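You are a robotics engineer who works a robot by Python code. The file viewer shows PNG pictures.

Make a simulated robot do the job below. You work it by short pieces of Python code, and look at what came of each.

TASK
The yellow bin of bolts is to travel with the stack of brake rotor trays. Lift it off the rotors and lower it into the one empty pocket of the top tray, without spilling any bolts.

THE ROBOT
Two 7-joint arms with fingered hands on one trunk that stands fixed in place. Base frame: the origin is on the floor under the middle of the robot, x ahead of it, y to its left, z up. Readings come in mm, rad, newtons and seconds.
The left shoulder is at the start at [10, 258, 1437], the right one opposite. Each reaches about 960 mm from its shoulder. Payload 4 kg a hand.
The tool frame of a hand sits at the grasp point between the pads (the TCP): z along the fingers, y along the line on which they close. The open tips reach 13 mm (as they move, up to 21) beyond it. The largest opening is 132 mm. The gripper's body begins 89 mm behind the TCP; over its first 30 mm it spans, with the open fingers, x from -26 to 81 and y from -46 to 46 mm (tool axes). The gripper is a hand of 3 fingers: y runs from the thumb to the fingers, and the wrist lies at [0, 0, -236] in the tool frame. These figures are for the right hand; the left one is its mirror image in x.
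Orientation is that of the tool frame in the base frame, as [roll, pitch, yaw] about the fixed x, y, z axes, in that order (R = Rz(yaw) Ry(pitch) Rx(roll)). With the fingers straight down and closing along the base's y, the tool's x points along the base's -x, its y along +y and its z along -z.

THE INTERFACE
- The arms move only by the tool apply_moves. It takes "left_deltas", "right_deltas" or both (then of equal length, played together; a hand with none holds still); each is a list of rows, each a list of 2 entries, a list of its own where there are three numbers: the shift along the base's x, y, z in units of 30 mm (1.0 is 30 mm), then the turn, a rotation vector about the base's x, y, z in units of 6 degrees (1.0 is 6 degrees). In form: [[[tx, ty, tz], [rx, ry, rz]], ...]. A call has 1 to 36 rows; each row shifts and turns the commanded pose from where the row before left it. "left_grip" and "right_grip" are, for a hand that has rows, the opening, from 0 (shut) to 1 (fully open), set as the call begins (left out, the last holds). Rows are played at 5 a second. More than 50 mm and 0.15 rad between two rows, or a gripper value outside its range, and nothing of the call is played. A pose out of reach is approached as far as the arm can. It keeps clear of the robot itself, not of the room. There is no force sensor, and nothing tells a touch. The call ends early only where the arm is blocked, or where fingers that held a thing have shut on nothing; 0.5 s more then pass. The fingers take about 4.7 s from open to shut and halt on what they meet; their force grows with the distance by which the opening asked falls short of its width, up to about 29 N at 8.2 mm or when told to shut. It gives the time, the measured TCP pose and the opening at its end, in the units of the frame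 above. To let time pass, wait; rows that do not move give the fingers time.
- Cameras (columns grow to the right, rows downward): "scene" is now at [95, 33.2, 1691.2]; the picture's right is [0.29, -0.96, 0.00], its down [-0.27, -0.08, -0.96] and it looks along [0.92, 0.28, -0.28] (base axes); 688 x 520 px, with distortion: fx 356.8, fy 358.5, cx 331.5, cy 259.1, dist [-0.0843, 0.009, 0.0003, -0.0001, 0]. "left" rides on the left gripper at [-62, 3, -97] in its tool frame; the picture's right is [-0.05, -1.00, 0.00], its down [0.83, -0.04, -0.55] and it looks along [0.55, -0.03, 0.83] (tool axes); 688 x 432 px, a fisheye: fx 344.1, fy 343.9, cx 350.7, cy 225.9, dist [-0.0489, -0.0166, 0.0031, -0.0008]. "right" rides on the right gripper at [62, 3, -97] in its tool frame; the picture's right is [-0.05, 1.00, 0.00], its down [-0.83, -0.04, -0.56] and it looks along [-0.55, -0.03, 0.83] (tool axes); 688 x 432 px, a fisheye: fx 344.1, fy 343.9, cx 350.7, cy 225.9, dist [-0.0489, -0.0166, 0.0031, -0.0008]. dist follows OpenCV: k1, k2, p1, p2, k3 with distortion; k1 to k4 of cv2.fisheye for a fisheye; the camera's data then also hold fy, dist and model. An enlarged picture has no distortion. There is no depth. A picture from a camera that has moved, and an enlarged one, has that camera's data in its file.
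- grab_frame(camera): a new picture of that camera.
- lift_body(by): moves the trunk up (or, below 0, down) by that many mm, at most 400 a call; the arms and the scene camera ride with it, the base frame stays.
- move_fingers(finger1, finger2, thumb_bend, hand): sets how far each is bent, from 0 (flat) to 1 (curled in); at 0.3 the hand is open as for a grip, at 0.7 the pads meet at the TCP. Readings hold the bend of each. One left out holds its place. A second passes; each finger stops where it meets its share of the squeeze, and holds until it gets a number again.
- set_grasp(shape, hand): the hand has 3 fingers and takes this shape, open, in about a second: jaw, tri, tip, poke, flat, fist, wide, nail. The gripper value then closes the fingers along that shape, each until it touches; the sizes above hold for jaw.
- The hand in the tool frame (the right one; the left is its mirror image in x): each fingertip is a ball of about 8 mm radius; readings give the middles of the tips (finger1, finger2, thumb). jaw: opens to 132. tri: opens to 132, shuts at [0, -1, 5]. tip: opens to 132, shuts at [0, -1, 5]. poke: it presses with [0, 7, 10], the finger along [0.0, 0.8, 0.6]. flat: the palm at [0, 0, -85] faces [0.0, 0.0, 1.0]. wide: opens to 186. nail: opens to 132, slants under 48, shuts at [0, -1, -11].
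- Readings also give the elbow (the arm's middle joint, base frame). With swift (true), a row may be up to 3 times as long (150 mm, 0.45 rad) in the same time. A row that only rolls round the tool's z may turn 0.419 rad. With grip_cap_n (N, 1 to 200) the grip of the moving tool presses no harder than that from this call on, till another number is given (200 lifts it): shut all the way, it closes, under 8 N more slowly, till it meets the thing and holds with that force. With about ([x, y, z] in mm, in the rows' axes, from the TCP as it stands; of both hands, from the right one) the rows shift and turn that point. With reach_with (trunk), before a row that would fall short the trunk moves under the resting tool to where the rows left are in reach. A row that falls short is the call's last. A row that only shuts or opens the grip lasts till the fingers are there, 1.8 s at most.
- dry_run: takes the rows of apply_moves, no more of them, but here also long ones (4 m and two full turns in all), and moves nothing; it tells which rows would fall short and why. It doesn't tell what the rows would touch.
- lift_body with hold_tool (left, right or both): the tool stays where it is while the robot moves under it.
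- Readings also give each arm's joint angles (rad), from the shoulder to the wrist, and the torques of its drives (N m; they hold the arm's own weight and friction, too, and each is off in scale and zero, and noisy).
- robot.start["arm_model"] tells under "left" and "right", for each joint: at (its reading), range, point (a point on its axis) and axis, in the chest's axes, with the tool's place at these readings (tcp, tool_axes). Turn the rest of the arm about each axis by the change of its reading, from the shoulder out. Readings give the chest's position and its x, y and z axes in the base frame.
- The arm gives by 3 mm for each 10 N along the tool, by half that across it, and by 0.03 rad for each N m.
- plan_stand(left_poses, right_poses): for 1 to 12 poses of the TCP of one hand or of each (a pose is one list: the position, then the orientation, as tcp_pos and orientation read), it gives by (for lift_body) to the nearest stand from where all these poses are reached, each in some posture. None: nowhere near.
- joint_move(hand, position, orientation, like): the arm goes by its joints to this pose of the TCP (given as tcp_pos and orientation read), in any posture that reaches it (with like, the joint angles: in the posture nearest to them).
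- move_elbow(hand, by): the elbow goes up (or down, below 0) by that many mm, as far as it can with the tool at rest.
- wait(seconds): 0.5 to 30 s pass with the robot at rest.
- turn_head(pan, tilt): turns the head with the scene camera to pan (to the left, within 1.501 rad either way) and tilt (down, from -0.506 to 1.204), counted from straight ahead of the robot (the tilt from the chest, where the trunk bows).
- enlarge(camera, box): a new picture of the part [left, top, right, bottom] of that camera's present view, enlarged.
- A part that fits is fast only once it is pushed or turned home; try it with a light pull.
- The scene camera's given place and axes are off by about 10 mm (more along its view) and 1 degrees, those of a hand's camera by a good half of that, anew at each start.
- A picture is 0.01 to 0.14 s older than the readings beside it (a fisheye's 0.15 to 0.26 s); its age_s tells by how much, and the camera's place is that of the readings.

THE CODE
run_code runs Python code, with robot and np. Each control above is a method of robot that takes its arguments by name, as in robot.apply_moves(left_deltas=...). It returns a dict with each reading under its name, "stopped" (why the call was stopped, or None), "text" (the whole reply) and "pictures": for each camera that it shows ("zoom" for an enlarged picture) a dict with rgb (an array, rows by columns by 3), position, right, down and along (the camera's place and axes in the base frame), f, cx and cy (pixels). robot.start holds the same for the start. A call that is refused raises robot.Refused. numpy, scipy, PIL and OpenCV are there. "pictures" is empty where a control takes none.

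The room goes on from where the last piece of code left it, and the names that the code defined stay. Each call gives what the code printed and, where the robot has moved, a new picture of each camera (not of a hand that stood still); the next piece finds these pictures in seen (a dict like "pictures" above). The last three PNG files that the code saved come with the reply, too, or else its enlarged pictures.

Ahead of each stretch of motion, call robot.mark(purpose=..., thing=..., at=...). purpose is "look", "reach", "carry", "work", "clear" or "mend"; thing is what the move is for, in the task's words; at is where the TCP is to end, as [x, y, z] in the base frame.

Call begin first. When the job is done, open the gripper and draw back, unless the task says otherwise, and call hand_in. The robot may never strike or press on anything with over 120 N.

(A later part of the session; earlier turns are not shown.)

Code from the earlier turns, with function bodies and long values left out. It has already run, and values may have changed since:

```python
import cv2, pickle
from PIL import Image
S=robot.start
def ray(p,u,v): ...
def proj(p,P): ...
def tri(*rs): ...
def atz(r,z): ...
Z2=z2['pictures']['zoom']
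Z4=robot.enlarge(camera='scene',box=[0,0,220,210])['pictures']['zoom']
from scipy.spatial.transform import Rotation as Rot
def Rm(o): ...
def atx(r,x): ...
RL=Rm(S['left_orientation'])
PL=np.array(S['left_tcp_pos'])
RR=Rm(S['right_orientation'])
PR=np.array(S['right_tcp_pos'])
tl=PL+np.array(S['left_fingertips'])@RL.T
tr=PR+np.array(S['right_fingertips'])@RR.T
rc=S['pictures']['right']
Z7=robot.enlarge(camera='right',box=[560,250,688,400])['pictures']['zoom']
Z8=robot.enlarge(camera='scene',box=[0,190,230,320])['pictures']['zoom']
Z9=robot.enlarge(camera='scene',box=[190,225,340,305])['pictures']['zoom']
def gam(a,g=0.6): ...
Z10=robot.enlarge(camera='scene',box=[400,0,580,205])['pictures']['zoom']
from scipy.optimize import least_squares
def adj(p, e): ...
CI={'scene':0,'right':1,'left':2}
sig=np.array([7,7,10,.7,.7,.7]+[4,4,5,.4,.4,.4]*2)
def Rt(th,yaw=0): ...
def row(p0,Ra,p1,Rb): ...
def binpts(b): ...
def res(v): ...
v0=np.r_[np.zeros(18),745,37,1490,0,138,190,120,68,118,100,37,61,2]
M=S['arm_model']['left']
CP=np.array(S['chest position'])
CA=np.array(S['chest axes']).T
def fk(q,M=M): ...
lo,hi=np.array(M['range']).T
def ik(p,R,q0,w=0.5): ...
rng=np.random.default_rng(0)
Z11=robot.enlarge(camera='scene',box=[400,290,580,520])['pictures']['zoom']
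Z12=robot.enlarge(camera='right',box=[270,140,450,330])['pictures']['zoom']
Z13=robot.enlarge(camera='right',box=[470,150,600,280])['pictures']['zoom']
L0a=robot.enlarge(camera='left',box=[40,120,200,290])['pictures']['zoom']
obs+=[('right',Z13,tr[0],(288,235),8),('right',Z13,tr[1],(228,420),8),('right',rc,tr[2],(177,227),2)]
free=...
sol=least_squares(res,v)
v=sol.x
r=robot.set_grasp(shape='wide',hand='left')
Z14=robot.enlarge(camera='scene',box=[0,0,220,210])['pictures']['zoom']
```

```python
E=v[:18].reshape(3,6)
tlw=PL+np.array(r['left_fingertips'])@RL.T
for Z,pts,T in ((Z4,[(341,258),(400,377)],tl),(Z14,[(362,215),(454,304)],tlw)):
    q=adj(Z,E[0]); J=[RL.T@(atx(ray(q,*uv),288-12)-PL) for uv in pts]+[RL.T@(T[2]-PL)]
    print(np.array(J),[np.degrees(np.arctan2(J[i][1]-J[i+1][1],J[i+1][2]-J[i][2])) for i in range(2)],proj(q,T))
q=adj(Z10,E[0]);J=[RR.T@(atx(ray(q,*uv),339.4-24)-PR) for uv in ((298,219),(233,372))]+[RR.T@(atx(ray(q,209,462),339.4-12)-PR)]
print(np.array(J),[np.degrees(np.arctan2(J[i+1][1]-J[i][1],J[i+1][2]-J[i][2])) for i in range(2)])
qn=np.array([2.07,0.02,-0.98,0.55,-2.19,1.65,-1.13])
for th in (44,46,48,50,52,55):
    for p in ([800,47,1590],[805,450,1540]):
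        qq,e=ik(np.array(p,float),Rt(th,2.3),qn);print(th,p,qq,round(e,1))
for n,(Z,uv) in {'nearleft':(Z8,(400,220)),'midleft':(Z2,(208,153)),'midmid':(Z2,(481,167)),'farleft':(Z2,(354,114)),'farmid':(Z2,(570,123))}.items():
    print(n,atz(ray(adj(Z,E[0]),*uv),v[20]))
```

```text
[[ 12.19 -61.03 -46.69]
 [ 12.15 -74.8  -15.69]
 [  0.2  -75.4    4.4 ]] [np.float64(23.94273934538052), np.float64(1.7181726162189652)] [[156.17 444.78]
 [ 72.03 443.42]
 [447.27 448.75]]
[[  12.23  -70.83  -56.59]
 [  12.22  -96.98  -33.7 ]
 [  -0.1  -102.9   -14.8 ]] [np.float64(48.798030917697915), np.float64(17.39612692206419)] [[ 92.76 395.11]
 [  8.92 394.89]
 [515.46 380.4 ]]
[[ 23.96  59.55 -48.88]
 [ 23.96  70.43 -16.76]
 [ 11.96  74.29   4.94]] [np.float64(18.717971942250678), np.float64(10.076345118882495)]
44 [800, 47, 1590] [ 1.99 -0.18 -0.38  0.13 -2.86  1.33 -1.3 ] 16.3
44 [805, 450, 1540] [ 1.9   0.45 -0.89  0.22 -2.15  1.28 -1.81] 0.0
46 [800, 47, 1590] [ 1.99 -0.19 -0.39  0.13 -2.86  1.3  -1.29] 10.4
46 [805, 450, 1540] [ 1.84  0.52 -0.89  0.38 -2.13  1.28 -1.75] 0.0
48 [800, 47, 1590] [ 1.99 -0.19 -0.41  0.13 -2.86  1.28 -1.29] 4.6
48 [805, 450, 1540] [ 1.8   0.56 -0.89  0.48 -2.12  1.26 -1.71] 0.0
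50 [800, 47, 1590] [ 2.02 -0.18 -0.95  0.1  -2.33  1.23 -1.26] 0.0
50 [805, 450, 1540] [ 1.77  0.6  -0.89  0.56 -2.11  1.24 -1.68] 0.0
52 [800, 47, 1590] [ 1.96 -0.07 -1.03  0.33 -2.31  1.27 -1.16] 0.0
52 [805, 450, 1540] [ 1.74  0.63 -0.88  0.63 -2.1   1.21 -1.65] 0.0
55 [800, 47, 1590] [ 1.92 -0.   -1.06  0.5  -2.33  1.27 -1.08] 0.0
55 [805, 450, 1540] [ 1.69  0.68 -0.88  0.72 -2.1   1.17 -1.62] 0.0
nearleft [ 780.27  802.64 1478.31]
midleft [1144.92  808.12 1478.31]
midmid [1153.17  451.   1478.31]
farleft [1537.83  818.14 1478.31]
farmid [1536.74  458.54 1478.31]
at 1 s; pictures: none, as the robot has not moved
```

```python
qs=np.array(r['left_joint angles'])
P1=np.array([650,110,1690.]);R1=Rt(58,2.3)
for q3 in (-0.6,-1.0,-1.4):
    qe,e=ik(P1,R1,np.array([1.8,0.5,q3,1.1,-3.2-q3,1.4,-1.0]))
    print(qe,e,fk(qe)[2][3])
    for s in np.linspace(0,1,7):
        a,b,pts=fk(qs+(qe-qs)*s);print('   ',a.round(),b[:,2],pts[3].round(),pts[5].round())
    qq=qe
    for p in ([765,47,1640],[800,47,1565],[795,47,1630],[785,446,1630],[785,446,1510]):
        qq,e=ik(np.array(p,float),R1,qq);print('  >',p,qq,round(e,1),fk(qq)[2][3].round())
```

```text
[ 1.83  0.28 -0.73  1.22 -2.48  1.76 -1.01] 0.00035975351297731263 [ 325.69  331.58 1544.62]
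    [ 288.  297. 1672.] [-0. -0. -1.] [ -11.  435. 1726.] [ 288.  298. 1908.]
    [ 290.  466. 1655.] [ 0.27 -0.12 -0.96] [ -48.  533. 1628.] [ 227.  495. 1881.]
    [ 337.  566. 1577.] [ 0.41 -0.22 -0.88] [ -17.  589. 1514.] [ 239.  617. 1786.]
    [ 442.  566. 1505.] [ 0.47 -0.27 -0.84] [  76.  593. 1432.] [ 330.  629. 1703.]
    [ 566.  470. 1498.] [ 0.52 -0.24 -0.82] [ 193.  545. 1412.] [ 443.  526. 1691.]
    [ 651.  306. 1568.] [ 0.64 -0.12 -0.76] [ 290.  453. 1459.] [ 498.  335. 1747.]
    [ 650.  110. 1690.] [ 0.85  0.03 -0.53] [ 326.  332. 1545.] [ 450.  102. 1815.]
  > [765, 47, 1640] [ 1.85  0.02 -0.76  0.72 -2.61  1.43 -1.09] 0.0 [ 331.  244. 1552.]
  > [800, 47, 1565] [ 1.73  0.04 -0.8   0.75 -2.64  1.33 -1.05] 0.0 [ 343.  249. 1511.]
  > [795, 47, 1630] [ 1.89 -0.05 -0.73  0.51 -2.64  1.31 -1.15] 0.0 [ 324.  219. 1565.]
  > [785, 446, 1630] [ 1.75  0.57 -0.54  0.68 -2.39  1.31 -1.69] 0.0 [ 296.  427. 1515.]
  > [785, 446, 1510] [ 1.41  0.72 -0.52  1.02 -2.31  1.23 -1.57] 0.0 [ 278.  469. 1421.]
[ 1.99  0.38 -1.02  1.19 -2.22  1.64 -0.91] 0.0003293663586953561 [ 301.72  357.24 1583.93]
    [ 288.  297. 1672.] [-0. -0. -1.] [ -11.  435. 1726.] [ 288.  298. 1908.]
    [ 289.  466. 1658.] [ 0.28 -0.16 -0.95] [ -55.  531. 1629.] [ 222.  504. 1881.]
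    [ 336.  564. 1580.] [ 0.43 -0.27 -0.86] [ -26.  587. 1518.] [ 235.  629. 1783.]
    [ 443.  558. 1510.] [ 0.48 -0.34 -0.81] [  65.  595. 1441.] [ 330.  637. 1702.]
    [ 566.  454. 1507.] [ 0.51 -0.31 -0.8 ] [ 181.  553. 1431.] [ 444.  527. 1696.]
    [ 646.  292. 1577.] [ 0.63 -0.16 -0.76] [ 273.  470. 1489.] [ 496.  331. 1755.]
    [ 650.  110. 1690.] [ 0.85  0.03 -0.53] [ 302.  357. 1584.] [ 450.  102. 1815.]
  > [765, 47, 1640] [ 1.96  0.07 -1.06  0.68 -2.33  1.36 -1.02] 0.0 [ 321.  255. 1578.]
  > [800, 47, 1565] [ 1.84  0.09 -1.1   0.71 -2.36  1.25 -0.97] 0.0 [ 336.  260. 1541.]
  > [795, 47, 1630] [ 1.97 -0.02 -1.03  0.46 -2.35  1.25 -1.1 ] 0.0 [ 317.  223. 1582.]
  > [785, 446, 1630] [ 1.85  0.63 -0.87  0.65 -2.12  1.23 -1.64] 0.0 [ 283.  439. 1534.]
  > [785, 446, 1510] [ 1.57  0.82 -0.89  0.99 -2.07  1.11 -1.49] 0.0 [ 260.  490. 1455.]
[ 2.17  0.43 -1.34  1.16 -1.96  1.5  -0.84] 0.00038226368080236835 [ 272.46  370.3  1623.86]
    [ 288.  297. 1672.] [-0. -0. -1.] [ -11.  435. 1726.] [ 288.  298. 1908.]
    [ 288.  469. 1659.] [ 0.3  -0.2  -0.94] [ -61.  530. 1628.] [ 218.  515. 1880.]
    [ 338.  563. 1579.] [ 0.45 -0.34 -0.83] [ -33.  586. 1517.] [ 232.  643. 1775.]
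    [ 450.  545. 1513.] [ 0.49 -0.42 -0.77] [  60.  595. 1446.] [ 335.  643. 1694.]
    [ 571.  430. 1515.] [ 0.51 -0.39 -0.77] [ 175.  557. 1448.] [ 451.  521. 1697.]
    [ 643.  270. 1584.] [ 0.62 -0.21 -0.75] [ 258.  478. 1520.] [ 496.  320. 1761.]
    [ 650.  110. 1690.] [ 0.85  0.03 -0.53] [ 272.  370. 1624.] [ 450.  102. 1815.]
  > [765, 47, 1640] [ 2.06  0.09 -1.36  0.65 -2.04  1.27 -0.97] 0.0 [ 308.  258. 1603.]
  > [800, 47, 1565] [ 1.95  0.11 -1.41  0.67 -2.08  1.17 -0.92] 0.0 [ 325.  263. 1569.]
  > [795, 47, 1630] [ 2.04 -0.01 -1.34  0.43 -2.04  1.19 -1.07] 0.0 [ 310.  223. 1597.]
  > [785, 446, 1630] [ 1.96  0.67 -1.21  0.63 -1.86  1.15 -1.61] 0.0 [ 270.  446. 1553.]
  > [785, 446, 1510] [ 1.75  0.87 -1.25  0.97 -1.86  1.01 -1.44] 0.0 [ 246.  499. 1488.]
at 1 s; pictures: none, as the robot has not moved
```

```python
def eul(R): return Rot.from_matrix(R).as_euler('xyz').tolist()
def show(r):
    for k in ('stopped','time','left_tcp_pos','left_orientation','left_gripper_width','left_bend','left_fingertips','left_joint angles','left_joint torques','left_elbow','chest position'): print(k,r.get(k))
P1=np.array([670,80,1690.])
qe,e=ik(P1,R1,np.array([2.1,0.4,-1.25,1.1,-2.0,1.5,-0.85]))
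robot.mark(purpose='reach',thing='yellow bin of bolts',at=P1.tolist())
try:
    r1=robot.joint_move(hand='left',position=P1.tolist(),orientation=eul(R1),like=qe.tolist());show(r1)
except robot.Refused as ex: print(ex)
```

```text
it found no way there; nothing moved
at 1 s; pictures: scene
```

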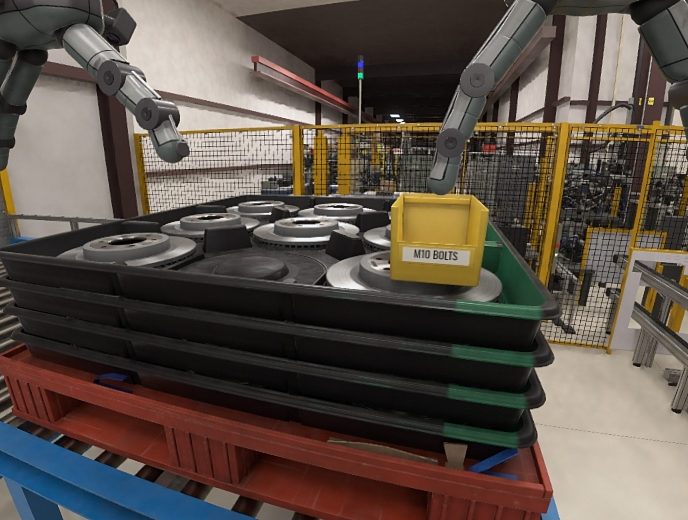

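```python
from scipy.optimize import minimize
def path(qe,n=13): return np.array([fk(qs+(qe-qs)*s)[0] for s in np.linspace(0,1,n)])
def metrics(qe):
    P=path(qe);d=P[-1]-P[0];t=np.clip((P-P[0])@d/(d@d),0,1)
    return np.linalg.norm(P-P[0]-t[:,None]*d,axis=1).max(),min(P[0,2],P[-1,2])-P[:,2].min(),np.linalg.norm(np.diff(P,axis=0),axis=1).sum(),P
PG=np.array([740,47,1660.]);qg,_=ik(PG,R1,np.array([2.0,0.15,-1.2,0.8,-2.2,1.35,-1.0]))
def cost(q):
    dev,sink,ln,P=metrics(q);a,b,pts=fk(q)
    ang=Rot.from_matrix(b@R1.T).magnitude()+Rot.from_matrix(b@RL.T).magnitude()
    return ln+np.linalg.norm(a-PG)+150*ang+60*(np.linalg.norm(q-qs)+np.linalg.norm(q-qg))+max(0,dev-175)**2+max(0,sink-30)**2+max(0,1600-P[:,2].min())**2
bnd=[(l+.15,h-.15) for l,h in zip(lo,hi)]
for q2m in (1.2,0.9,0.5):
    bnd[1]=(0,q2m)
    s=minimize(cost,np.array([2.0,q2m,-1.2,1.5,-1.8,1.5,-1.]),bounds=bnd,method='L-BFGS-B',options=dict(maxiter=80))
    a,b,pts=fk(s.x);m=metrics(s.x);print(s.fun,s.x,a,b[:,2],b[:,1],pts[3],m[:3]);print(m[3][::2].round())
```

```text
1194.0885514792124 [ 0.49  1.2   0.76  2.11 -1.31  1.68 -1.11] [ 315.38  352.17 1608.66] [ 0.79 -0.46 -0.41] [ 0.36  0.88 -0.3 ] [  79.43  582.32 1356.1 ] (np.float64(21.63439779211881), np.float64(8.828469285472693), np.float64(117.99156815788521))
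[[ 288.  297. 1672.]
 [ 286.  327. 1649.]
 [ 288.  346. 1628.]
 [ 294.  355. 1611.]
 [ 302.  357. 1601.]
 [ 310.  355. 1601.]
 [ 315.  352. 1609.]]
1292.856241551589 [ 0.61  0.9   0.78  2.12 -1.41  1.71 -1.19] [ 322.93  363.9  1614.52] [ 0.8  -0.57 -0.2 ] [ 0.48  0.8  -0.36] [ 139.9   537.65 1289.67] (np.float64(32.674529063948086), np.float64(14.840023293507784), np.float64(144.25112524284293))
[[ 288.  297. 1672.]
 [ 283.  337. 1649.]
 [ 285.  361. 1626.]
 [ 294.  372. 1608.]
 [ 305.  373. 1600.]
 [ 316.  369. 1602.]
 [ 323.  364. 1615.]]
1425.6840527590236 [ 0.74  0.5   0.85  2.16 -1.59  1.73 -1.36] [ 342.01  379.3  1622.52] [ 0.79 -0.6   0.11] [ 0.59  0.72 -0.36] [ 218.62  441.5  1237.4 ] (np.float64(50.781291138064546), np.float64(23.034798015423576), np.float64(179.41990689738606))
[[ 288.  297. 1672.]
 [ 280.  349. 1649.]
 [ 285.  379. 1623.]
 [ 298.  390. 1605.]
 [ 315.  390. 1599.]
 [ 331.  384. 1607.]
 [ 342.  379. 1623.]]
at 1 s; pictures: none, as the robot has not moved
```

```python
from scipy.interpolate import PchipInterpolator
def rows_from(poses): return [row(*poses[i],*poses[i+1]) for i in range(len(poses)-1)]
def spline(keys):
    k=np.array(keys,float);f=PchipInterpolator(k[:,0],k[:,1:])
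    return [(x[:3],Rt(x[3],x[4])) for x in f(np.arange(int(k[-1,0])+1))]
s0=[0,287.7,300.2,1671.6,0,0]
cands={
'a':[s0,[9,330,330,1650,58,0],[24,740,47,1660,58,2.3]],
'b':[s0,[9,330,370,1620,58,0],[24,740,47,1660,58,2.3]],
'c':[s0,[9,330,360,1620,60,-20],[24,740,47,1660,58,2.3]],
'd':[s0,[9,400,400,1620,58,0],[24,740,47,1660,58,2.3]],
'e':[s0,[9,450,450,1620,58,-15],[24,740,47,1660,58,2.3]],
'f':[s0,[9,400,300,1660,58,0],[24,740,47,1660,58,2.3]],
}
for n,k in cands.items():
    d=robot.dry_run(left_deltas=rows_from(spline(k)));print(n,d['text'])
print(d.keys())
```

```text
a left hand would fall short: row 22, 23, 24 (row 22: joint 2 at its end (1 is at the shoulder); short by 46.0 mm and 0.0 rad; another posture of the arm reaches the last pose; with reach_with the robot looks for a place from which the rows are in reach)
left fingertips at the last pose, as now bent (base frame): [[732.0, 145.0, 1678.0], [719.0, 145.0, 1658.0], [731.0, -58.0, 1669.0]]
b left hand would fall short: row 22, 23, 24 (row 22: joint 2 at its end (1 is at the shoulder); short by 28.0 mm and 0.0 rad; another posture of the arm reaches the last pose; with reach_with the robot looks for a place from which the rows are in reach)
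left fingertips at the last pose, as now bent (base frame): [[732.0, 145.0, 1678.0], [719.0, 145.0, 1657.0], [731.0, -58.0, 1669.0]]
c every row is in reach
left fingertips at the last pose, as now bent (base frame): [[732.0, 145.0, 1678.0], [719.0, 145.0, 1657.0], [731.0, -58.0, 1669.0]]
d left hand would fall short: row 22, 23, 24 (row 22: joint 2 at its end (1 is at the shoulder); short by 34.0 mm and 0.0 rad; another posture of the arm reaches the last pose; with reach_with the robot looks for a place from which the rows are in reach)
left fingertips at the last pose, as now bent (base frame): [[732.0, 145.0, 1678.0], [719.0, 145.0, 1657.0], [731.0, -58.0, 1669.0]]
e left hand would fall short: row 22, 23, 24 (row 22: joint 2 at its end (1 is at the shoulder); short by 20.0 mm and 0.017 rad; another posture of the arm reaches the last pose; with reach_with the robot looks for a place from which the rows are in reach)
left fingertips at the last pose, as now bent (base frame): [[731.0, 145.0, 1678.0], [719.0, 145.0, 1657.0], [731.0, -58.0, 1669.0]]
f left hand would fall short: row 21, 22, 23, 24 (row 21: joint 2 at its end (1 is at the shoulder); short by 29.0 mm and 0.0 rad; another posture of the arm reaches the last pose; with reach_with the robot looks for a place from which the rows are in reach)
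left fingertips at the last pose, as now bent (base frame): [[732.0, 145.0, 1678.0], [719.0, 145.0, 1657.0], [731.0, -58.0, 1669.0]]
dict_keys(['stopped', 'text', 'left hand would fall short', 'left fingertips at the last pose, as now bent (base frame)', 'pictures'])
at 1 s; pictures: scene
```

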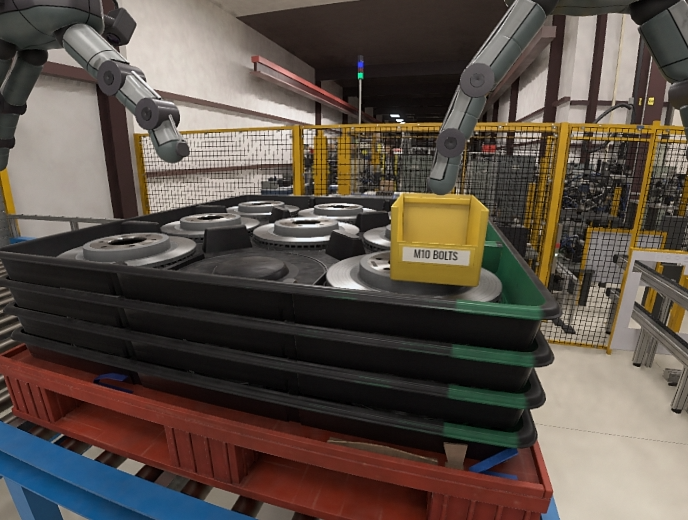

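```python
pc=spline(cands['c'])
tail=[(np.array(p,float),R1) for p in ([800,47,1565],[795,47,1630],[785,446,1630],[785,446,1505])]
d=robot.dry_run(left_deltas=rows_from(pc+tail));print(d['text'])
if 'every row' in d['text']:
    robot.mark(purpose='reach',thing='yellow bin of bolts',at=[740,47,1660])
    r1=robot.apply_moves(left_deltas=rows_from(pc[:18]),left_grip=0.46);show(r1)
```

```text
every row is in reach
left fingertips at the last pose, as now bent (base frame): [[777.0, 544.0, 1523.0], [764.0, 544.0, 1502.0], [776.0, 341.0, 1514.0]]
Traceback (most recent call last):
  File "code15", line 7, in <module>
    r1=robot.apply_moves(left_deltas=rows_from(pc[:18]),left_grip=0.46);show(r1)
Refused: row 1 steps farther than a row can; nothing moved
at 1 s; pictures: scene
```

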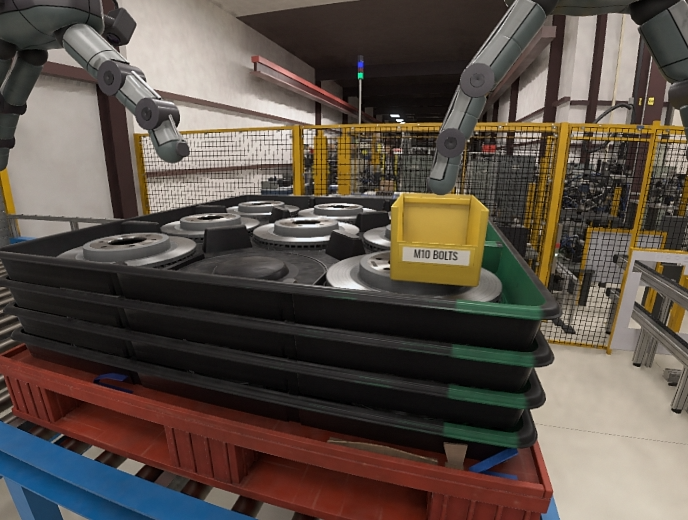

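```python
def resample(keys,t0,t1,step=40,ang=7.5,ease=True):
    k=np.array(keys,float);f=PchipInterpolator(k[:,0],k[:,1:]);T=np.linspace(t0,t1,400);X=f(T)
    ds=np.maximum(np.linalg.norm(np.diff(X[:,:3],axis=0),axis=1)/step,np.linalg.norm(np.diff(X[:,3:],axis=0),axis=1)/ang)
    s=np.r_[0,np.cumsum(ds)]
    n=max(int(np.ceil(s[-1]+(2 if ease else 0))),4 if ease else 1);w=np.ones(n)
    if ease: w[[0,-1]]=1/3;w[[1,-2]]=2/3
    u=np.r_[0,np.cumsum(w)]/w.sum()*s[-1]
    return [(x[:3],Rt(x[3],x[4])) for x in f(np.interp(u,s,T))]
pa=resample(cands['c'],0,18);pb=resample(cands['c'],18,24)
print(len(pa),pa[-1][0])
d=robot.dry_run(left_deltas=rows_from(pa+pb[1:]+tail));print(d['text'])
if 'every row' in d['text']:
    robot.mark(purpose='reach',thing='yellow bin of bolts',at=[740,47,1660])
    r1=robot.apply_moves(left_deltas=rows_from(pa),left_grip=0.46);show(r1)
```

```text
18 [ 516.99  239.39 1628.82]
every row is in reach
left fingertips at the last pose, as now bent (base frame): [[776.0, 544.0, 1523.0], [764.0, 544.0, 1503.0], [776.0, 341.0, 1514.0]]
stopped None
time 5.5
left_tcp_pos [516.8, 237.9, 1630.3]
left_orientation [-3.134, 1.039, 2.909]
left_gripper_width 83.8
left_bend [0.44, 0.44, 0.45]
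left_fingertips [[-12.4, 51.0, 5.9], [12.2, 51.1, 6.0], [0.2, -51.9, 4.2]]
left_joint angles [1.573, 0.887, -0.552, 1.836, -1.93, 1.691, -1.093]
left_joint torques [11.1, -0.61, 6.89, -1.07, -0.07, -0.63, 0.05]
left_elbow [239.4, 507.8, 1465.4]
chest position [-27.5, 1.3, 1437.1]
at 6 s; pictures: scene, left
```

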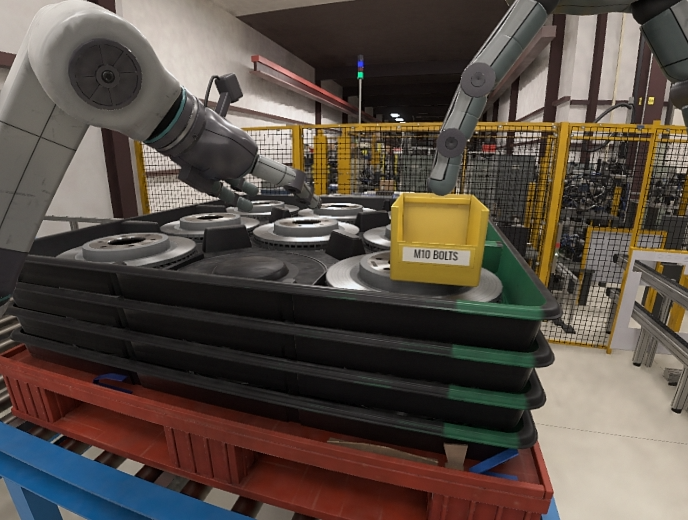

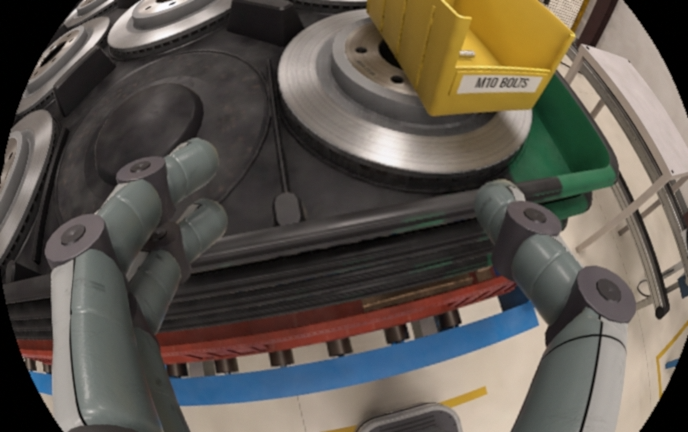

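```python
lc1=seen['left'];sc1=seen['scene']
LA=robot.enlarge(camera='left',box=[350,0,590,130])['pictures']['zoom']
LB=robot.enlarge(camera='left',box=[30,0,320,250])['pictures']['zoom']
LC=robot.enlarge(camera='left',box=[440,150,640,340])['pictures']['zoom']
Image.fromarray(LA['rgb']).save('a.png');Image.fromarray(gam(LB['rgb'])).save('b.png');Image.fromarray(LC['rgb']).save('c.png')
def tips(r): return np.array(r['left_tcp_pos'])+np.array(r['left_fingertips'])@Rm(r['left_orientation']).T
print(proj(lc1,tips(r1)),proj(LB,tips(r1)),proj(LC,tips(r1)))
for k,P in binpts(v[18:]).items(): print(k,proj(LA,P))
```

```text
[[203.44 173.71]
 [213.35 230.95]
 [485.85 218.81]] [[510.67 602.21]
 [522.89 657.27]
 [779.77 645.82]] [[-476.6   173.96]
 [-450.49  291.58]
 [  98.29  267.14]]
FTL [[206.21 351.75]]
FTR [[522.69 317.01]]
BTL [[ 38.39 101.36]]
BTR [[276.71  92.94]]
lipL [[182.78 472.34]]
lipR [[406.8  440.13]]
aTL [[196.91 483.85]]
aTR [[381.41 456.59]]
aBL [[180.34 521.45]]
aBR [[353.09 494.19]]
FBL [[131.66 569.58]]
FBR [[343.9  533.64]]
BBL [[ 26.57 340.97]]
BBR [[199.73 323.42]]
at 6 s; pictures: a.png, b.png, c.png
```

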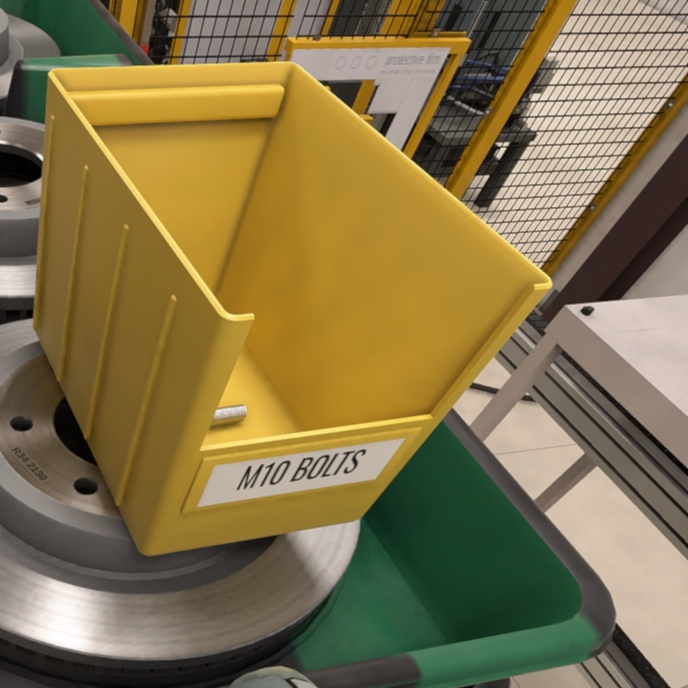

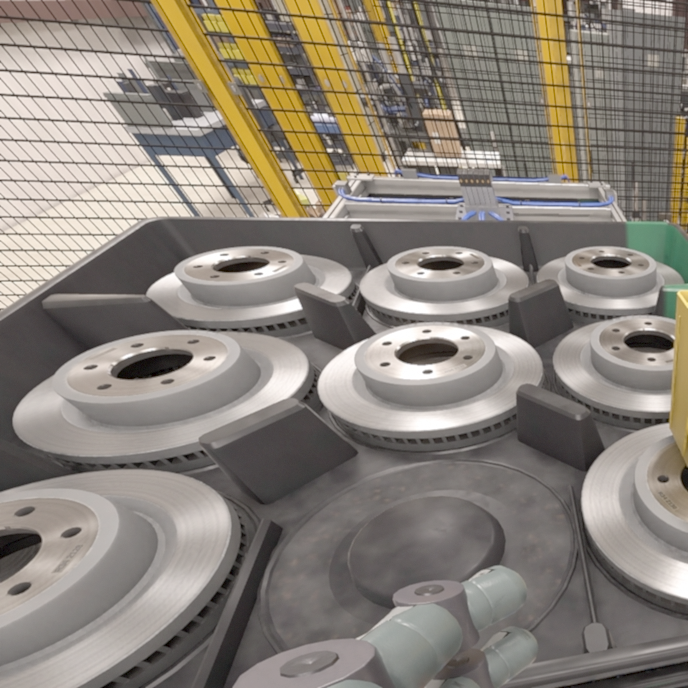

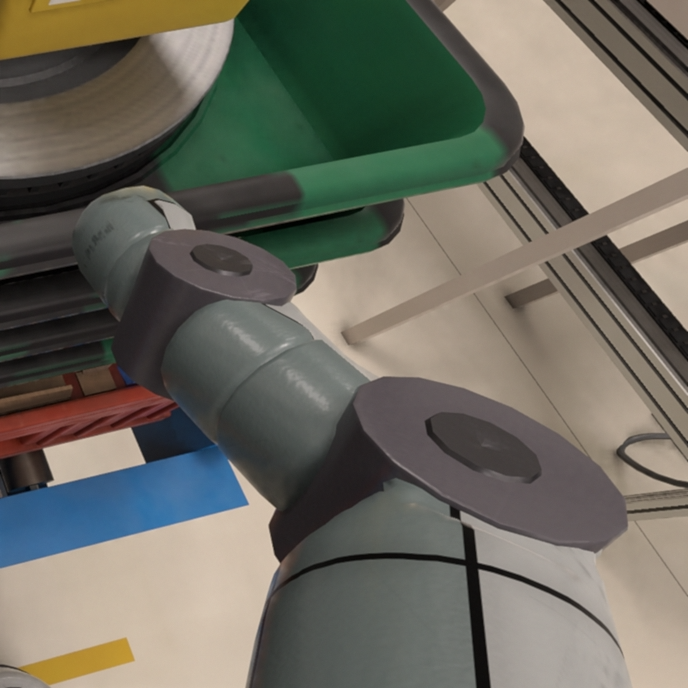

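```python
for k,uv in {'FTL':(223,319),'FTR':(553,284),'BTL':(48,70),'BTR':(294,62),'lipL':(201,450),'lipR':(432,418),'aTL':(215,466),'aTR':(405,437),'aBL':(196,508),'aBR':(373,479),'FBL':(142,556),'FBR':(361,518),'BBL':(33,328)}.items(): obs.append(('left',LA,k,uv,1.5 if k[1]!='B' or k[0]=='a' else 3))
T1=tips(r1)
obs+=[('left',LC,T1[2],(128,242),8),('left',lc1,T1[0],(198,160),2),('left',lc1,T1[1],(208,219),2),('left',L0a,tl[0],(519,288),8),('left',L0a,tl[1],(568,408),8)]
free[1].append(('left',LB,(152,365)))
free+=[[('scene',Z9,(535,65)),('left',LB,(427,351))],[('scene',Z2,(354,114)),('left',LB,(241,265))],[('scene',Z2,(570,123)),('left',LB,(439,263))]]
sol=least_squares(res,v);v=sol.x;E=v[:18].reshape(3,6)
print(E,v[18:],sol.cost)
print(np.sqrt(np.diag(np.linalg.inv(sol.jac.T@sol.jac)))[18:])
for f in free: print(*tri(*[ray(adj(p,E[CI[c]]),*uv) for c,p,uv in f]))
def fitcirc(sets,x0):
    def f(c):
        return [np.linalg.norm(atz(ray(adj(p,E[CI[cn]]),*uv),c[2])[:2]-c[:2])-c[3] for cn,p,uvs in sets for uv in uvs]
    s=least_squares(f,x0);return s.x,s.fun
print(fitcirc([('left',LB,[(440,461),(360,479),(300,525),(263,585),(520,474),(565,505),(577,550),(555,610)]),('scene',Z9,[(0,264),(130,218),(330,197),(500,208),(600,243),(631,275)])],[780,440,1410,160]))
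def top(p,c,z,x0,x1,y0,y1,s=1.5):
    xs=np.arange(x1,x0,-1/s);ys=np.arange(y1,y0,-1/s);Y,X=np.meshgrid(ys,xs)
    uv=proj(adj(p,E[CI[c]]),np.stack([X,Y,np.full_like(X,z)],-1).reshape(-1,3)).reshape(X.shape+(2,)).astype(np.float32)
    im=cv2.remap(gam(p['rgb']),uv[...,0],uv[...,1],cv2.INTER_LINEAR)
    for x in range(x0,x1,50): cv2.line(im,(0,int((x1-x)*s)),(2000,int((x1-x)*s)),(255,0,0),1);cv2.putText(im,str(x),(2,int((x1-x)*s)-2),0,.4,(0,255,255))
    for y in range(y0,y1,50): cv2.line(im,(int((y1-y)*s),0),(int((y1-y)*s),2000),(255,0,0),1);cv2.putText(im,str(y),(int((y1-y)*s)+2,12),0,.4,(0,255,255))
    return im
Image.fromarray(np.hstack([top(LB,'left',1430,550,1000,200,700),top(Z9,'scene',1430,550,1000,200,700)])).save('a.png')
LD=robot.enlarge(camera='left',box=[85,70,215,190])['pictures']['zoom'];Image.fromarray(gam(LD['rgb'])).save('b.png')
```

```text
[[-0.93  7.51 13.49  0.32 -0.44 -0.04]
 [-0.95 -0.37 -8.29  0.13 -0.11  0.18]
 [-1.34  3.47  9.68 -0.24 -0.11  0.18]] [ 796.46   46.9  1480.49    2.29  147.98  232.38  123.28   66.86  125.32
  105.43   34.67   59.05    2.97] 41.053717797219576
[1.95 1.24 1.28 0.21 0.66 1.9  0.58 0.53 0.69 0.53 0.51 0.53 0.37]
[ 771.69  791.74 1481.61] [0.6, 0.6]
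[1141.21  803.2  1480.83] [0.5, 1.1, 1.2]
[ 924.88  661.03 1489.85] [0.5, 0.5]
[1008.82  585.59 1489.34] [0.0, 0.0]
[ 578.76  -40.96 1214.63] [0.1, 0.1]
[ 580.3  -113.29 1215.82] [0.0, 0.0]
[ 582.25    8.27 1217.57] [0.2, 0.2]
[ 552.98 -143.26 1237.63] [0.8, 0.8]
[ 569.19    9.74 1482.84] [0.8, 0.8]
[ 570.16    8.48 1412.87] [0.1, 0.1]
[1158.39  452.79 1478.88] [0.5, 0.5]
[1520.44  808.41 1482.86] [0.2, 0.2]
[1550.7   462.8  1477.95] [0.7, 0.7]
(array([ 788.1 ,  442.77, 1430.23,  173.11]), array([-0.88,  7.56, -0.36,  2.34, -7.48, -1.25,  0.11,  5.26, -9.67,
        0.93,  1.79,  2.5 , -1.  ,  0.15]))
at 6 s; pictures: a.png, b.png
```

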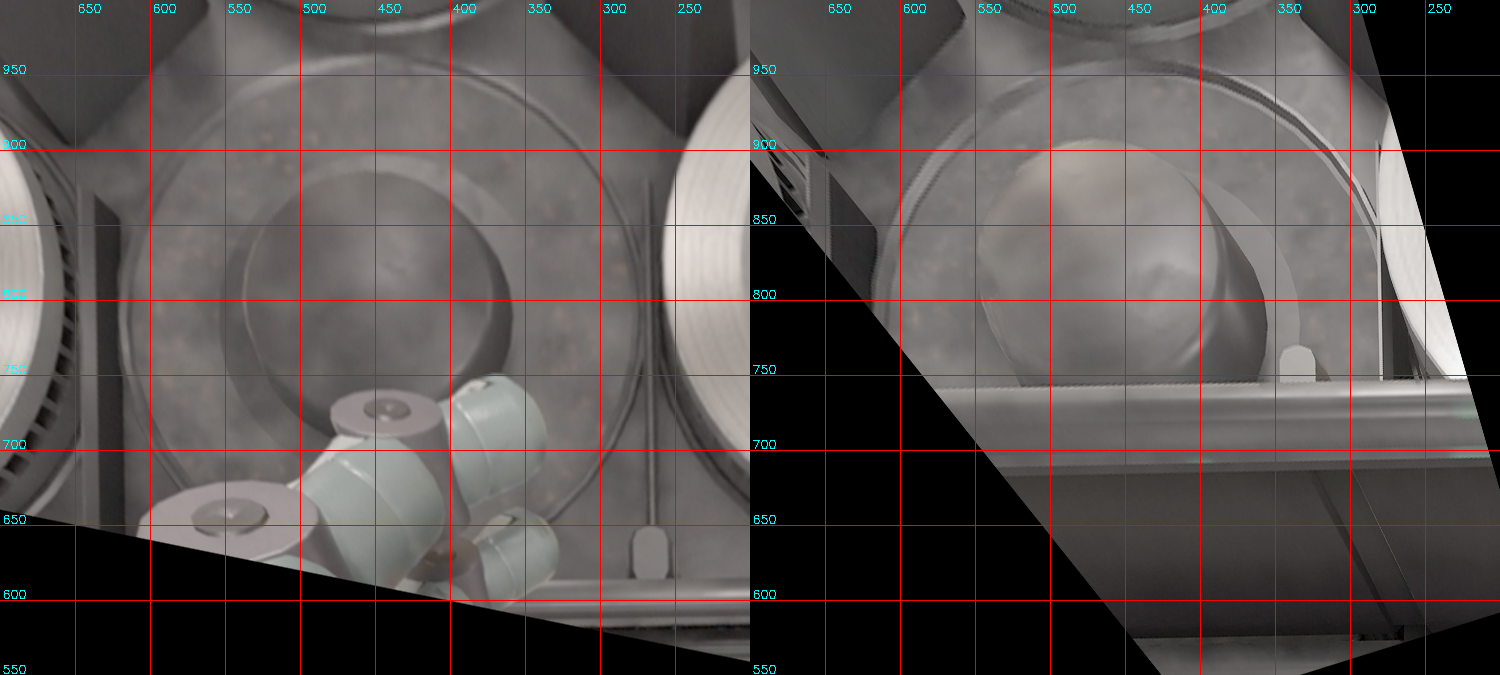

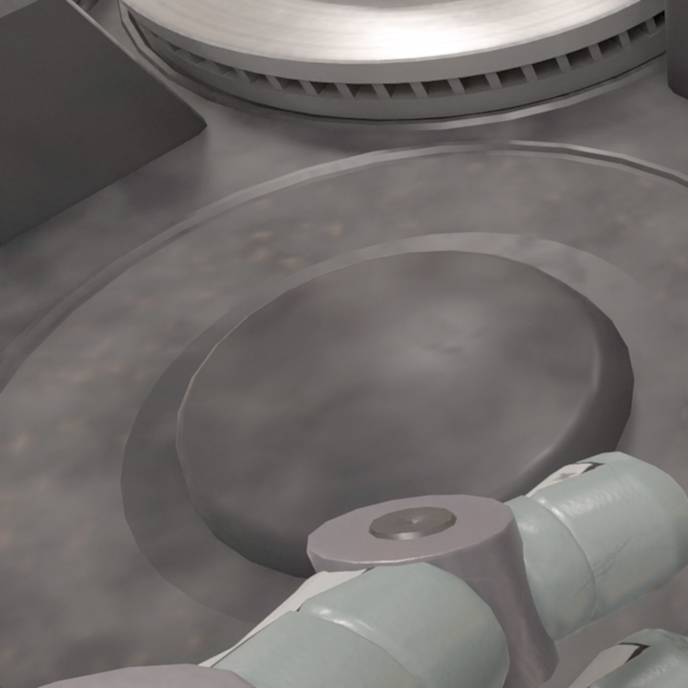

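```python
print(fitcirc([('left',LD,[(179,425),(205,355),(280,292),(420,251),(520,262),(585,305),(594,380),(540,455)]),('scene',Z9,[(125,264),(170,238),(240,224),(320,219),(390,228),(436,252),(400,285)])],[787,444,1445,75]))
cur=pa[-1]
def key(t,pose):
    R=pose[1];return [t,*pose[0],np.degrees(np.arccos(-R[2,2])),np.degrees(np.arctan2(R[1,2],R[0,2]))]
pb=resample([key(0,cur),[1,645,125,1652,58.5,-4],[2,750,45,1650,58,2.3]],0,2)
d=robot.dry_run(left_deltas=rows_from(pb+tail));print(d['text'])
if 'every row' in d['text']:
    robot.mark(purpose='reach',thing='yellow bin of bolts',at=[750,45,1650])
    r2=robot.apply_moves(left_deltas=rows_from(pb));show(r2);cur=pb[-1]
```

```text
(array([ 791.81,  447.73, 1441.76,   78.05]), array([-0.22,  0.58,  0.23, -0.69,  0.59,  2.8 ,  1.5 , -1.13, -0.74,
        1.3 , -0.16,  0.34, -2.72, -0.56, -1.12]))
every row is in reach
left fingertips at the last pose, as now bent (base frame): [[794.0, 495.0, 1513.0], [781.0, 494.0, 1493.0], [790.0, 392.0, 1504.0]]
stopped None
time 8.8
left_tcp_pos [749.4, 42.1, 1650.3]
left_orientation [-3.141, 1.008, -3.099]
left_gripper_width 83.8
left_bend [0.44, 0.44, 0.45]
left_fingertips [[-12.4, 51.0, 5.9], [12.2, 51.1, 6.0], [0.2, -51.9, 4.2]]
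left_joint angles [1.92, 0.068, -0.92, 0.759, -2.452, 1.449, -1.019]
left_joint torques [17.08, 1.29, 6.41, 2.48, 0.16, -0.65, 0.02]
left_elbow [324.5, 257.9, 1570.2]
chest position [-26.4, -0.2, 1436.0]
at 9 s; pictures: scene, left
```

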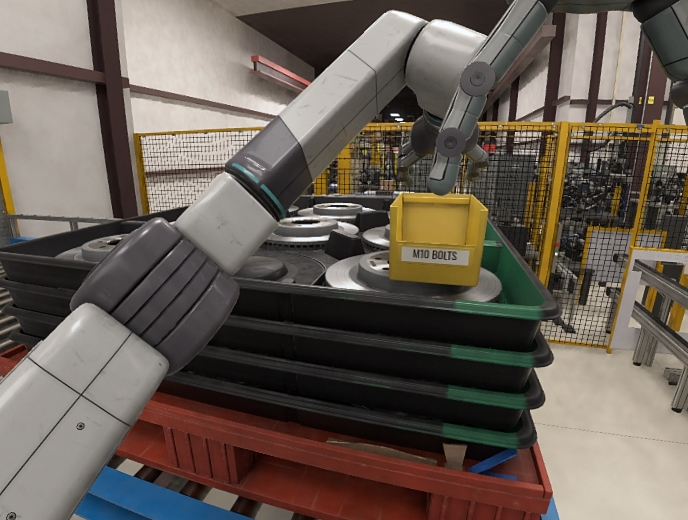

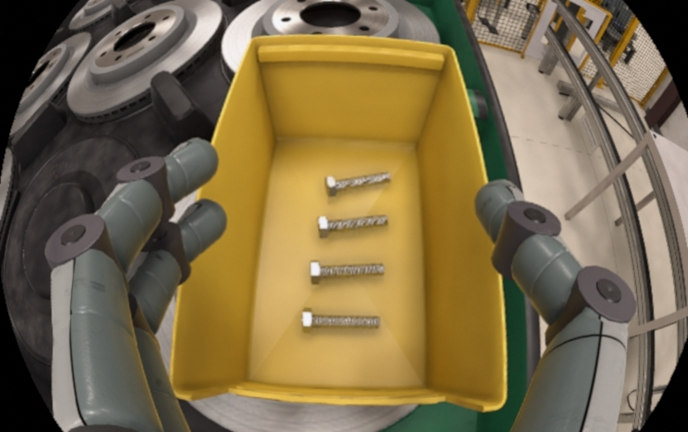

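```python
lc2=seen['left'];sc2=seen['scene']
LE=robot.enlarge(camera='left',box=[160,20,520,425])['pictures']['zoom']
im=LE['rgb'].copy()
for k,P in binpts(v[18:]).items():
    u=proj(adj(LE,E[2]),P)[0];print(k,u)
    if k[0]!='a': cv2.circle(im,tuple(int(round(x)) for x in u),2,(255,0,0),-1)
Image.fromarray(im).save('a.png')
for uv in ((352,182),(346,224),(340,270),(334,322)): print(atz(ray(adj(lc2,E[2]),*uv),1490))
SE=robot.enlarge(camera='scene',box=[370,130,510,300])['pictures']['zoom']
im=SE['rgb'].copy()
for P in list(binpts(v[18:]).values())+list(tips(r2)): cv2.circle(im,tuple(int(round(x)) for x in proj(adj(SE,E[0]),P)[0]),2,(255,0,0),-1)
Image.fromarray(im).save('b.png')
```

```text
FTL [ 91.7  610.75]
FTR [606.21 623.05]
BTL [226.48  77.24]
BTR [515.14  94.9 ]
lipL [198.33 585.56]
lipR [502.66 593.42]
aTL [227.66 586.44]
aTR [473.98 592.8 ]
aBL [241.25 579.64]
aBR [460.13 585.4 ]
FBL [222.53 569.43]
FBR [477.65 576.32]
BBL [271.81 239.18]
BBR [454.85 248.35]
[ 855.83   43.57 1490.  ]
[ 815.63   45.84 1490.  ]
[ 776.44   47.67 1490.  ]
[ 735.5    49.06 1490.  ]
at 9 s; pictures: a.png, b.png
```

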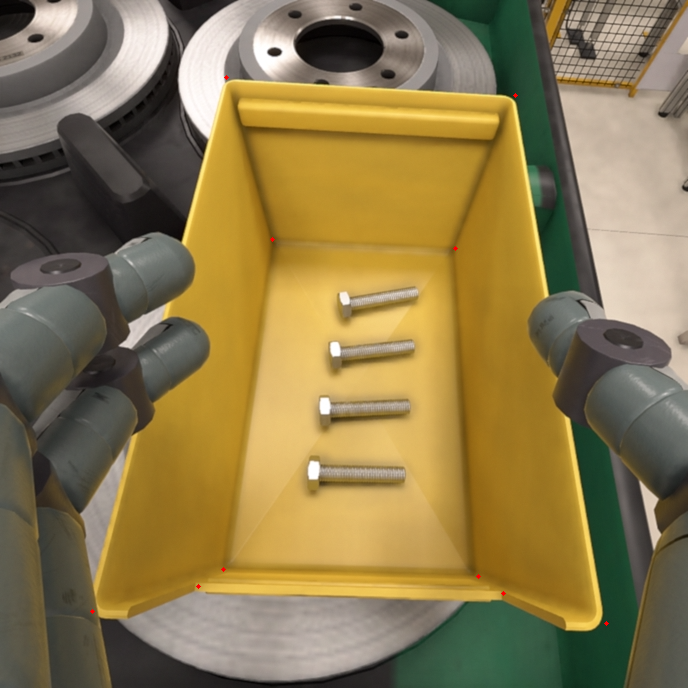

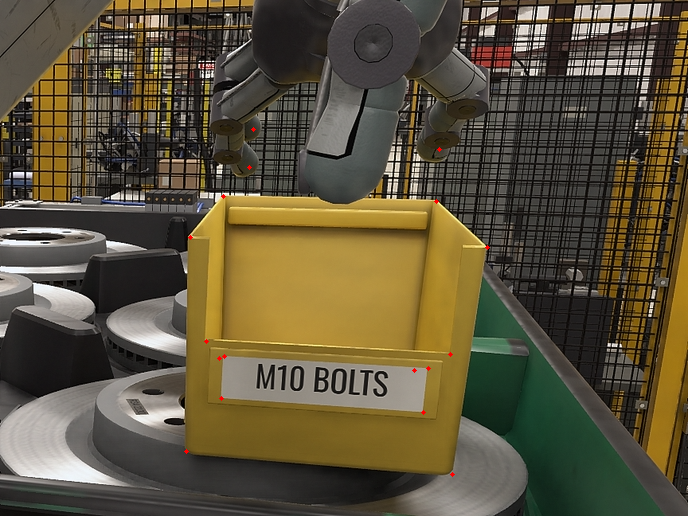

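```python
q=adj(LE,E[2])
for uv in ((226,84),(183,240),(96,605),(514,100),(549,285),(602,620)): print(atz(ray(q,*uv),1603))
off=cur[0]-np.array(r2['left_tcp_pos'])
G=np.array([815,46.5,1561.])
pg=resample([key(0,cur),[1,*(np.array([792,45.5,1622])+off),58,2.3],[2,*(G+off),58,2.3]],0,2,step=12)
print(len(pg))
robot.mark(purpose='reach',thing='yellow bin of bolts',at=G.tolist())
r3=robot.apply_moves(left_deltas=rows_from(pg),left_grip=0.23);show(r3);cur=pg[-1]
SE=robot.enlarge(camera='scene',box=[370,150,510,300])['pictures']['zoom']
RE=robot.enlarge(camera='right',box=[330,290,530,432])['pictures']['zoom']
```

```text
[ 905.61  125.1  1603.  ]
[ 807.8   122.74 1603.  ]
[ 678.73  115.84 1603.  ]
[ 912.61  -21.87 1603.  ]
[ 800.4   -27.86 1603.  ]
[ 683.9   -30.95 1603.  ]
13
stopped None
time 11.7
left_tcp_pos [815.5, 46.2, 1562.4]
left_orientation [3.14, 1.008, -3.099]
left_gripper_width 42.3
left_bend [0.57, 0.57, 0.57]
left_fingertips [[-12.0, 29.2, 4.9], [13.0, 28.8, 5.1], [1.1, -30.8, 3.7]]
left_joint angles [1.808, 0.037, -0.965, 0.632, -2.48, 1.244, -1.033]
left_joint torques [18.91, 0.43, 6.34, 3.04, 0.32, -0.64, -0.05]
left_elbow [337.8, 246.1, 1534.6]
chest position [-26.2, -0.5, 1436.0]
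at 12 s; pictures: scene, left, 049_zoom.png, 050_zoom.png
```

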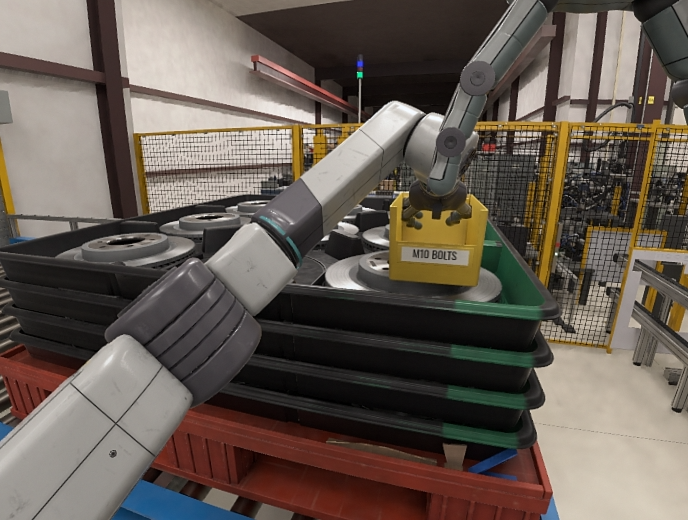

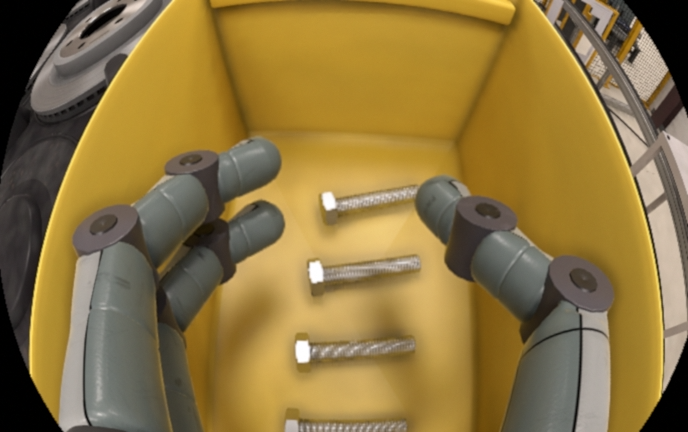

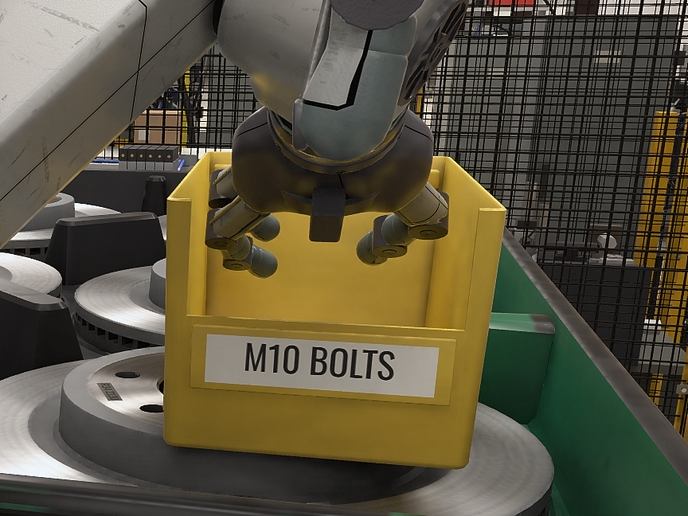

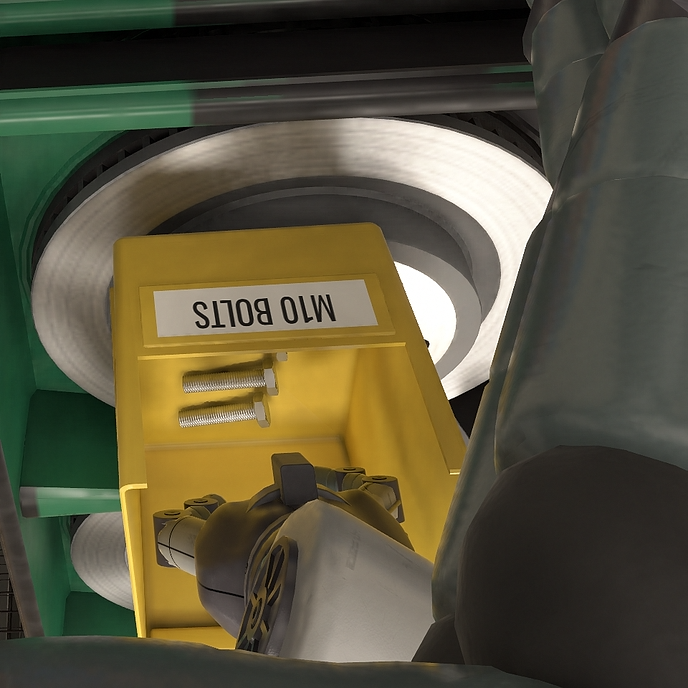

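```python
ZR=[[0,0,0],[0,0,0]]
r4=robot.apply_moves(left_deltas=[ZR],left_grip=0.65);show(r4)
SE=robot.enlarge(camera='scene',box=[370,150,510,300])['pictures']['zoom']
RE=robot.enlarge(camera='right',box=[330,290,530,432])['pictures']['zoom']
```

```text
stopped None
time 15.8
left_tcp_pos [814.7, 46.7, 1561.9]
left_orientation [-3.126, 1.01, -3.09]
left_gripper_width 120.0
left_bend [0.36, 0.36, 0.34]
left_fingertips [[-12.4, 64.1, 7.0], [12.1, 63.0, 7.6], [0.1, -55.0, 6.6]]
left_joint angles [1.806, 0.037, -0.962, 0.635, -2.477, 1.243, -1.031]
left_joint torques [17.63, 0.42, 5.57, 2.65, 0.15, -0.09, -0.31]
left_elbow [335.3, 248.3, 1535.4]
chest position [-26.6, -0.5, 1436.0]
at 16 s; pictures: scene, left, 053_zoom.png, 054_zoom.png
```

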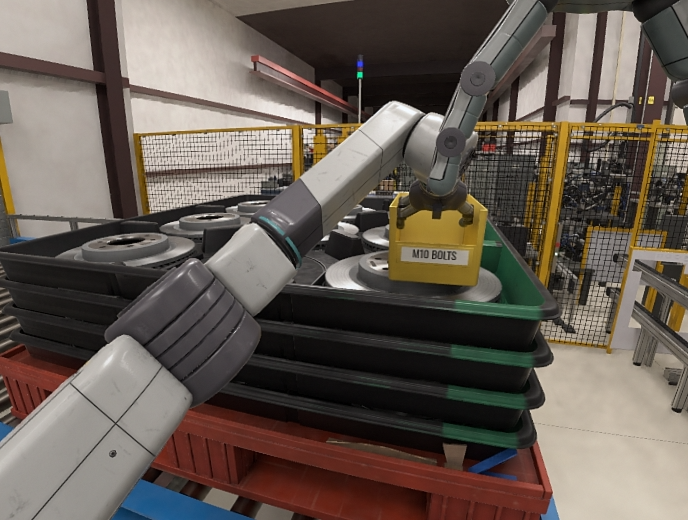

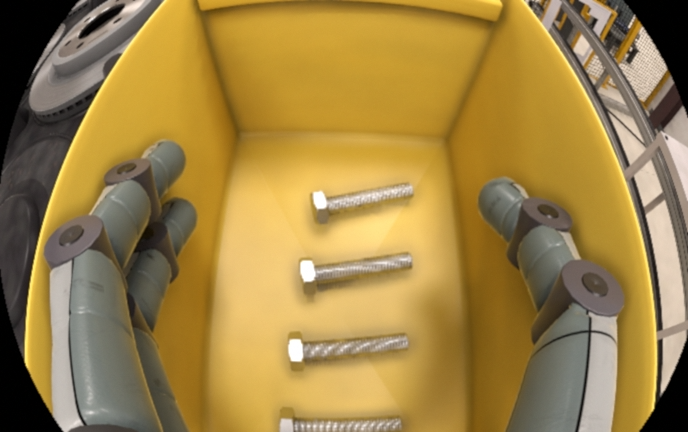

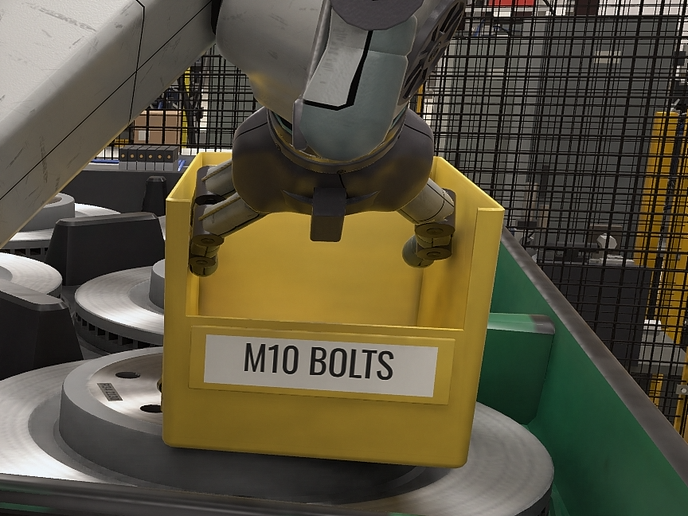

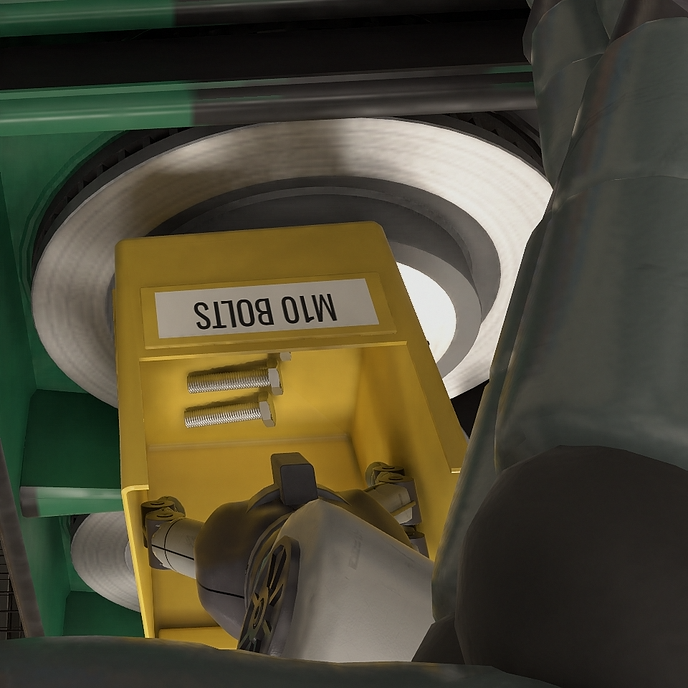

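```python
lc4=seen['left']
pl=resample([key(0,cur),key(1,(cur[0]+[-3,0,38],cur[1]))],0,1,step=8)
robot.mark(purpose='carry',thing='yellow bin of bolts',at=[812,47,1600])
r5=robot.apply_moves(left_deltas=rows_from(pl));show(r5);cur=pl[-1]
SE=robot.enlarge(camera='scene',box=[370,150,510,300])['pictures']['zoom']
RE=robot.enlarge(camera='right',box=[330,290,530,432])['pictures']['zoom']
```

```text
stopped None
time 17.7
left_tcp_pos [812.2, 47.0, 1599.6]
left_orientation [-3.141, 1.011, -3.099]
left_gripper_width 120.6
left_bend [0.34, 0.34, 0.34]
left_fingertips [[-12.2, 67.3, 6.6], [12.3, 67.2, 6.4], [-0.2, -54.0, 7.8]]
left_joint angles [1.892, -0.023, -0.937, 0.494, -2.464, 1.237, -1.096]
left_joint torques [21.44, 0.82, 6.46, 4.24, 0.12, -1.75, -0.08]
left_elbow [324.8, 228.1, 1559.7]
chest position [-25.9, -0.3, 1436.4]
at 18 s; pictures: scene, left, 057_zoom.png, 058_zoom.png
```

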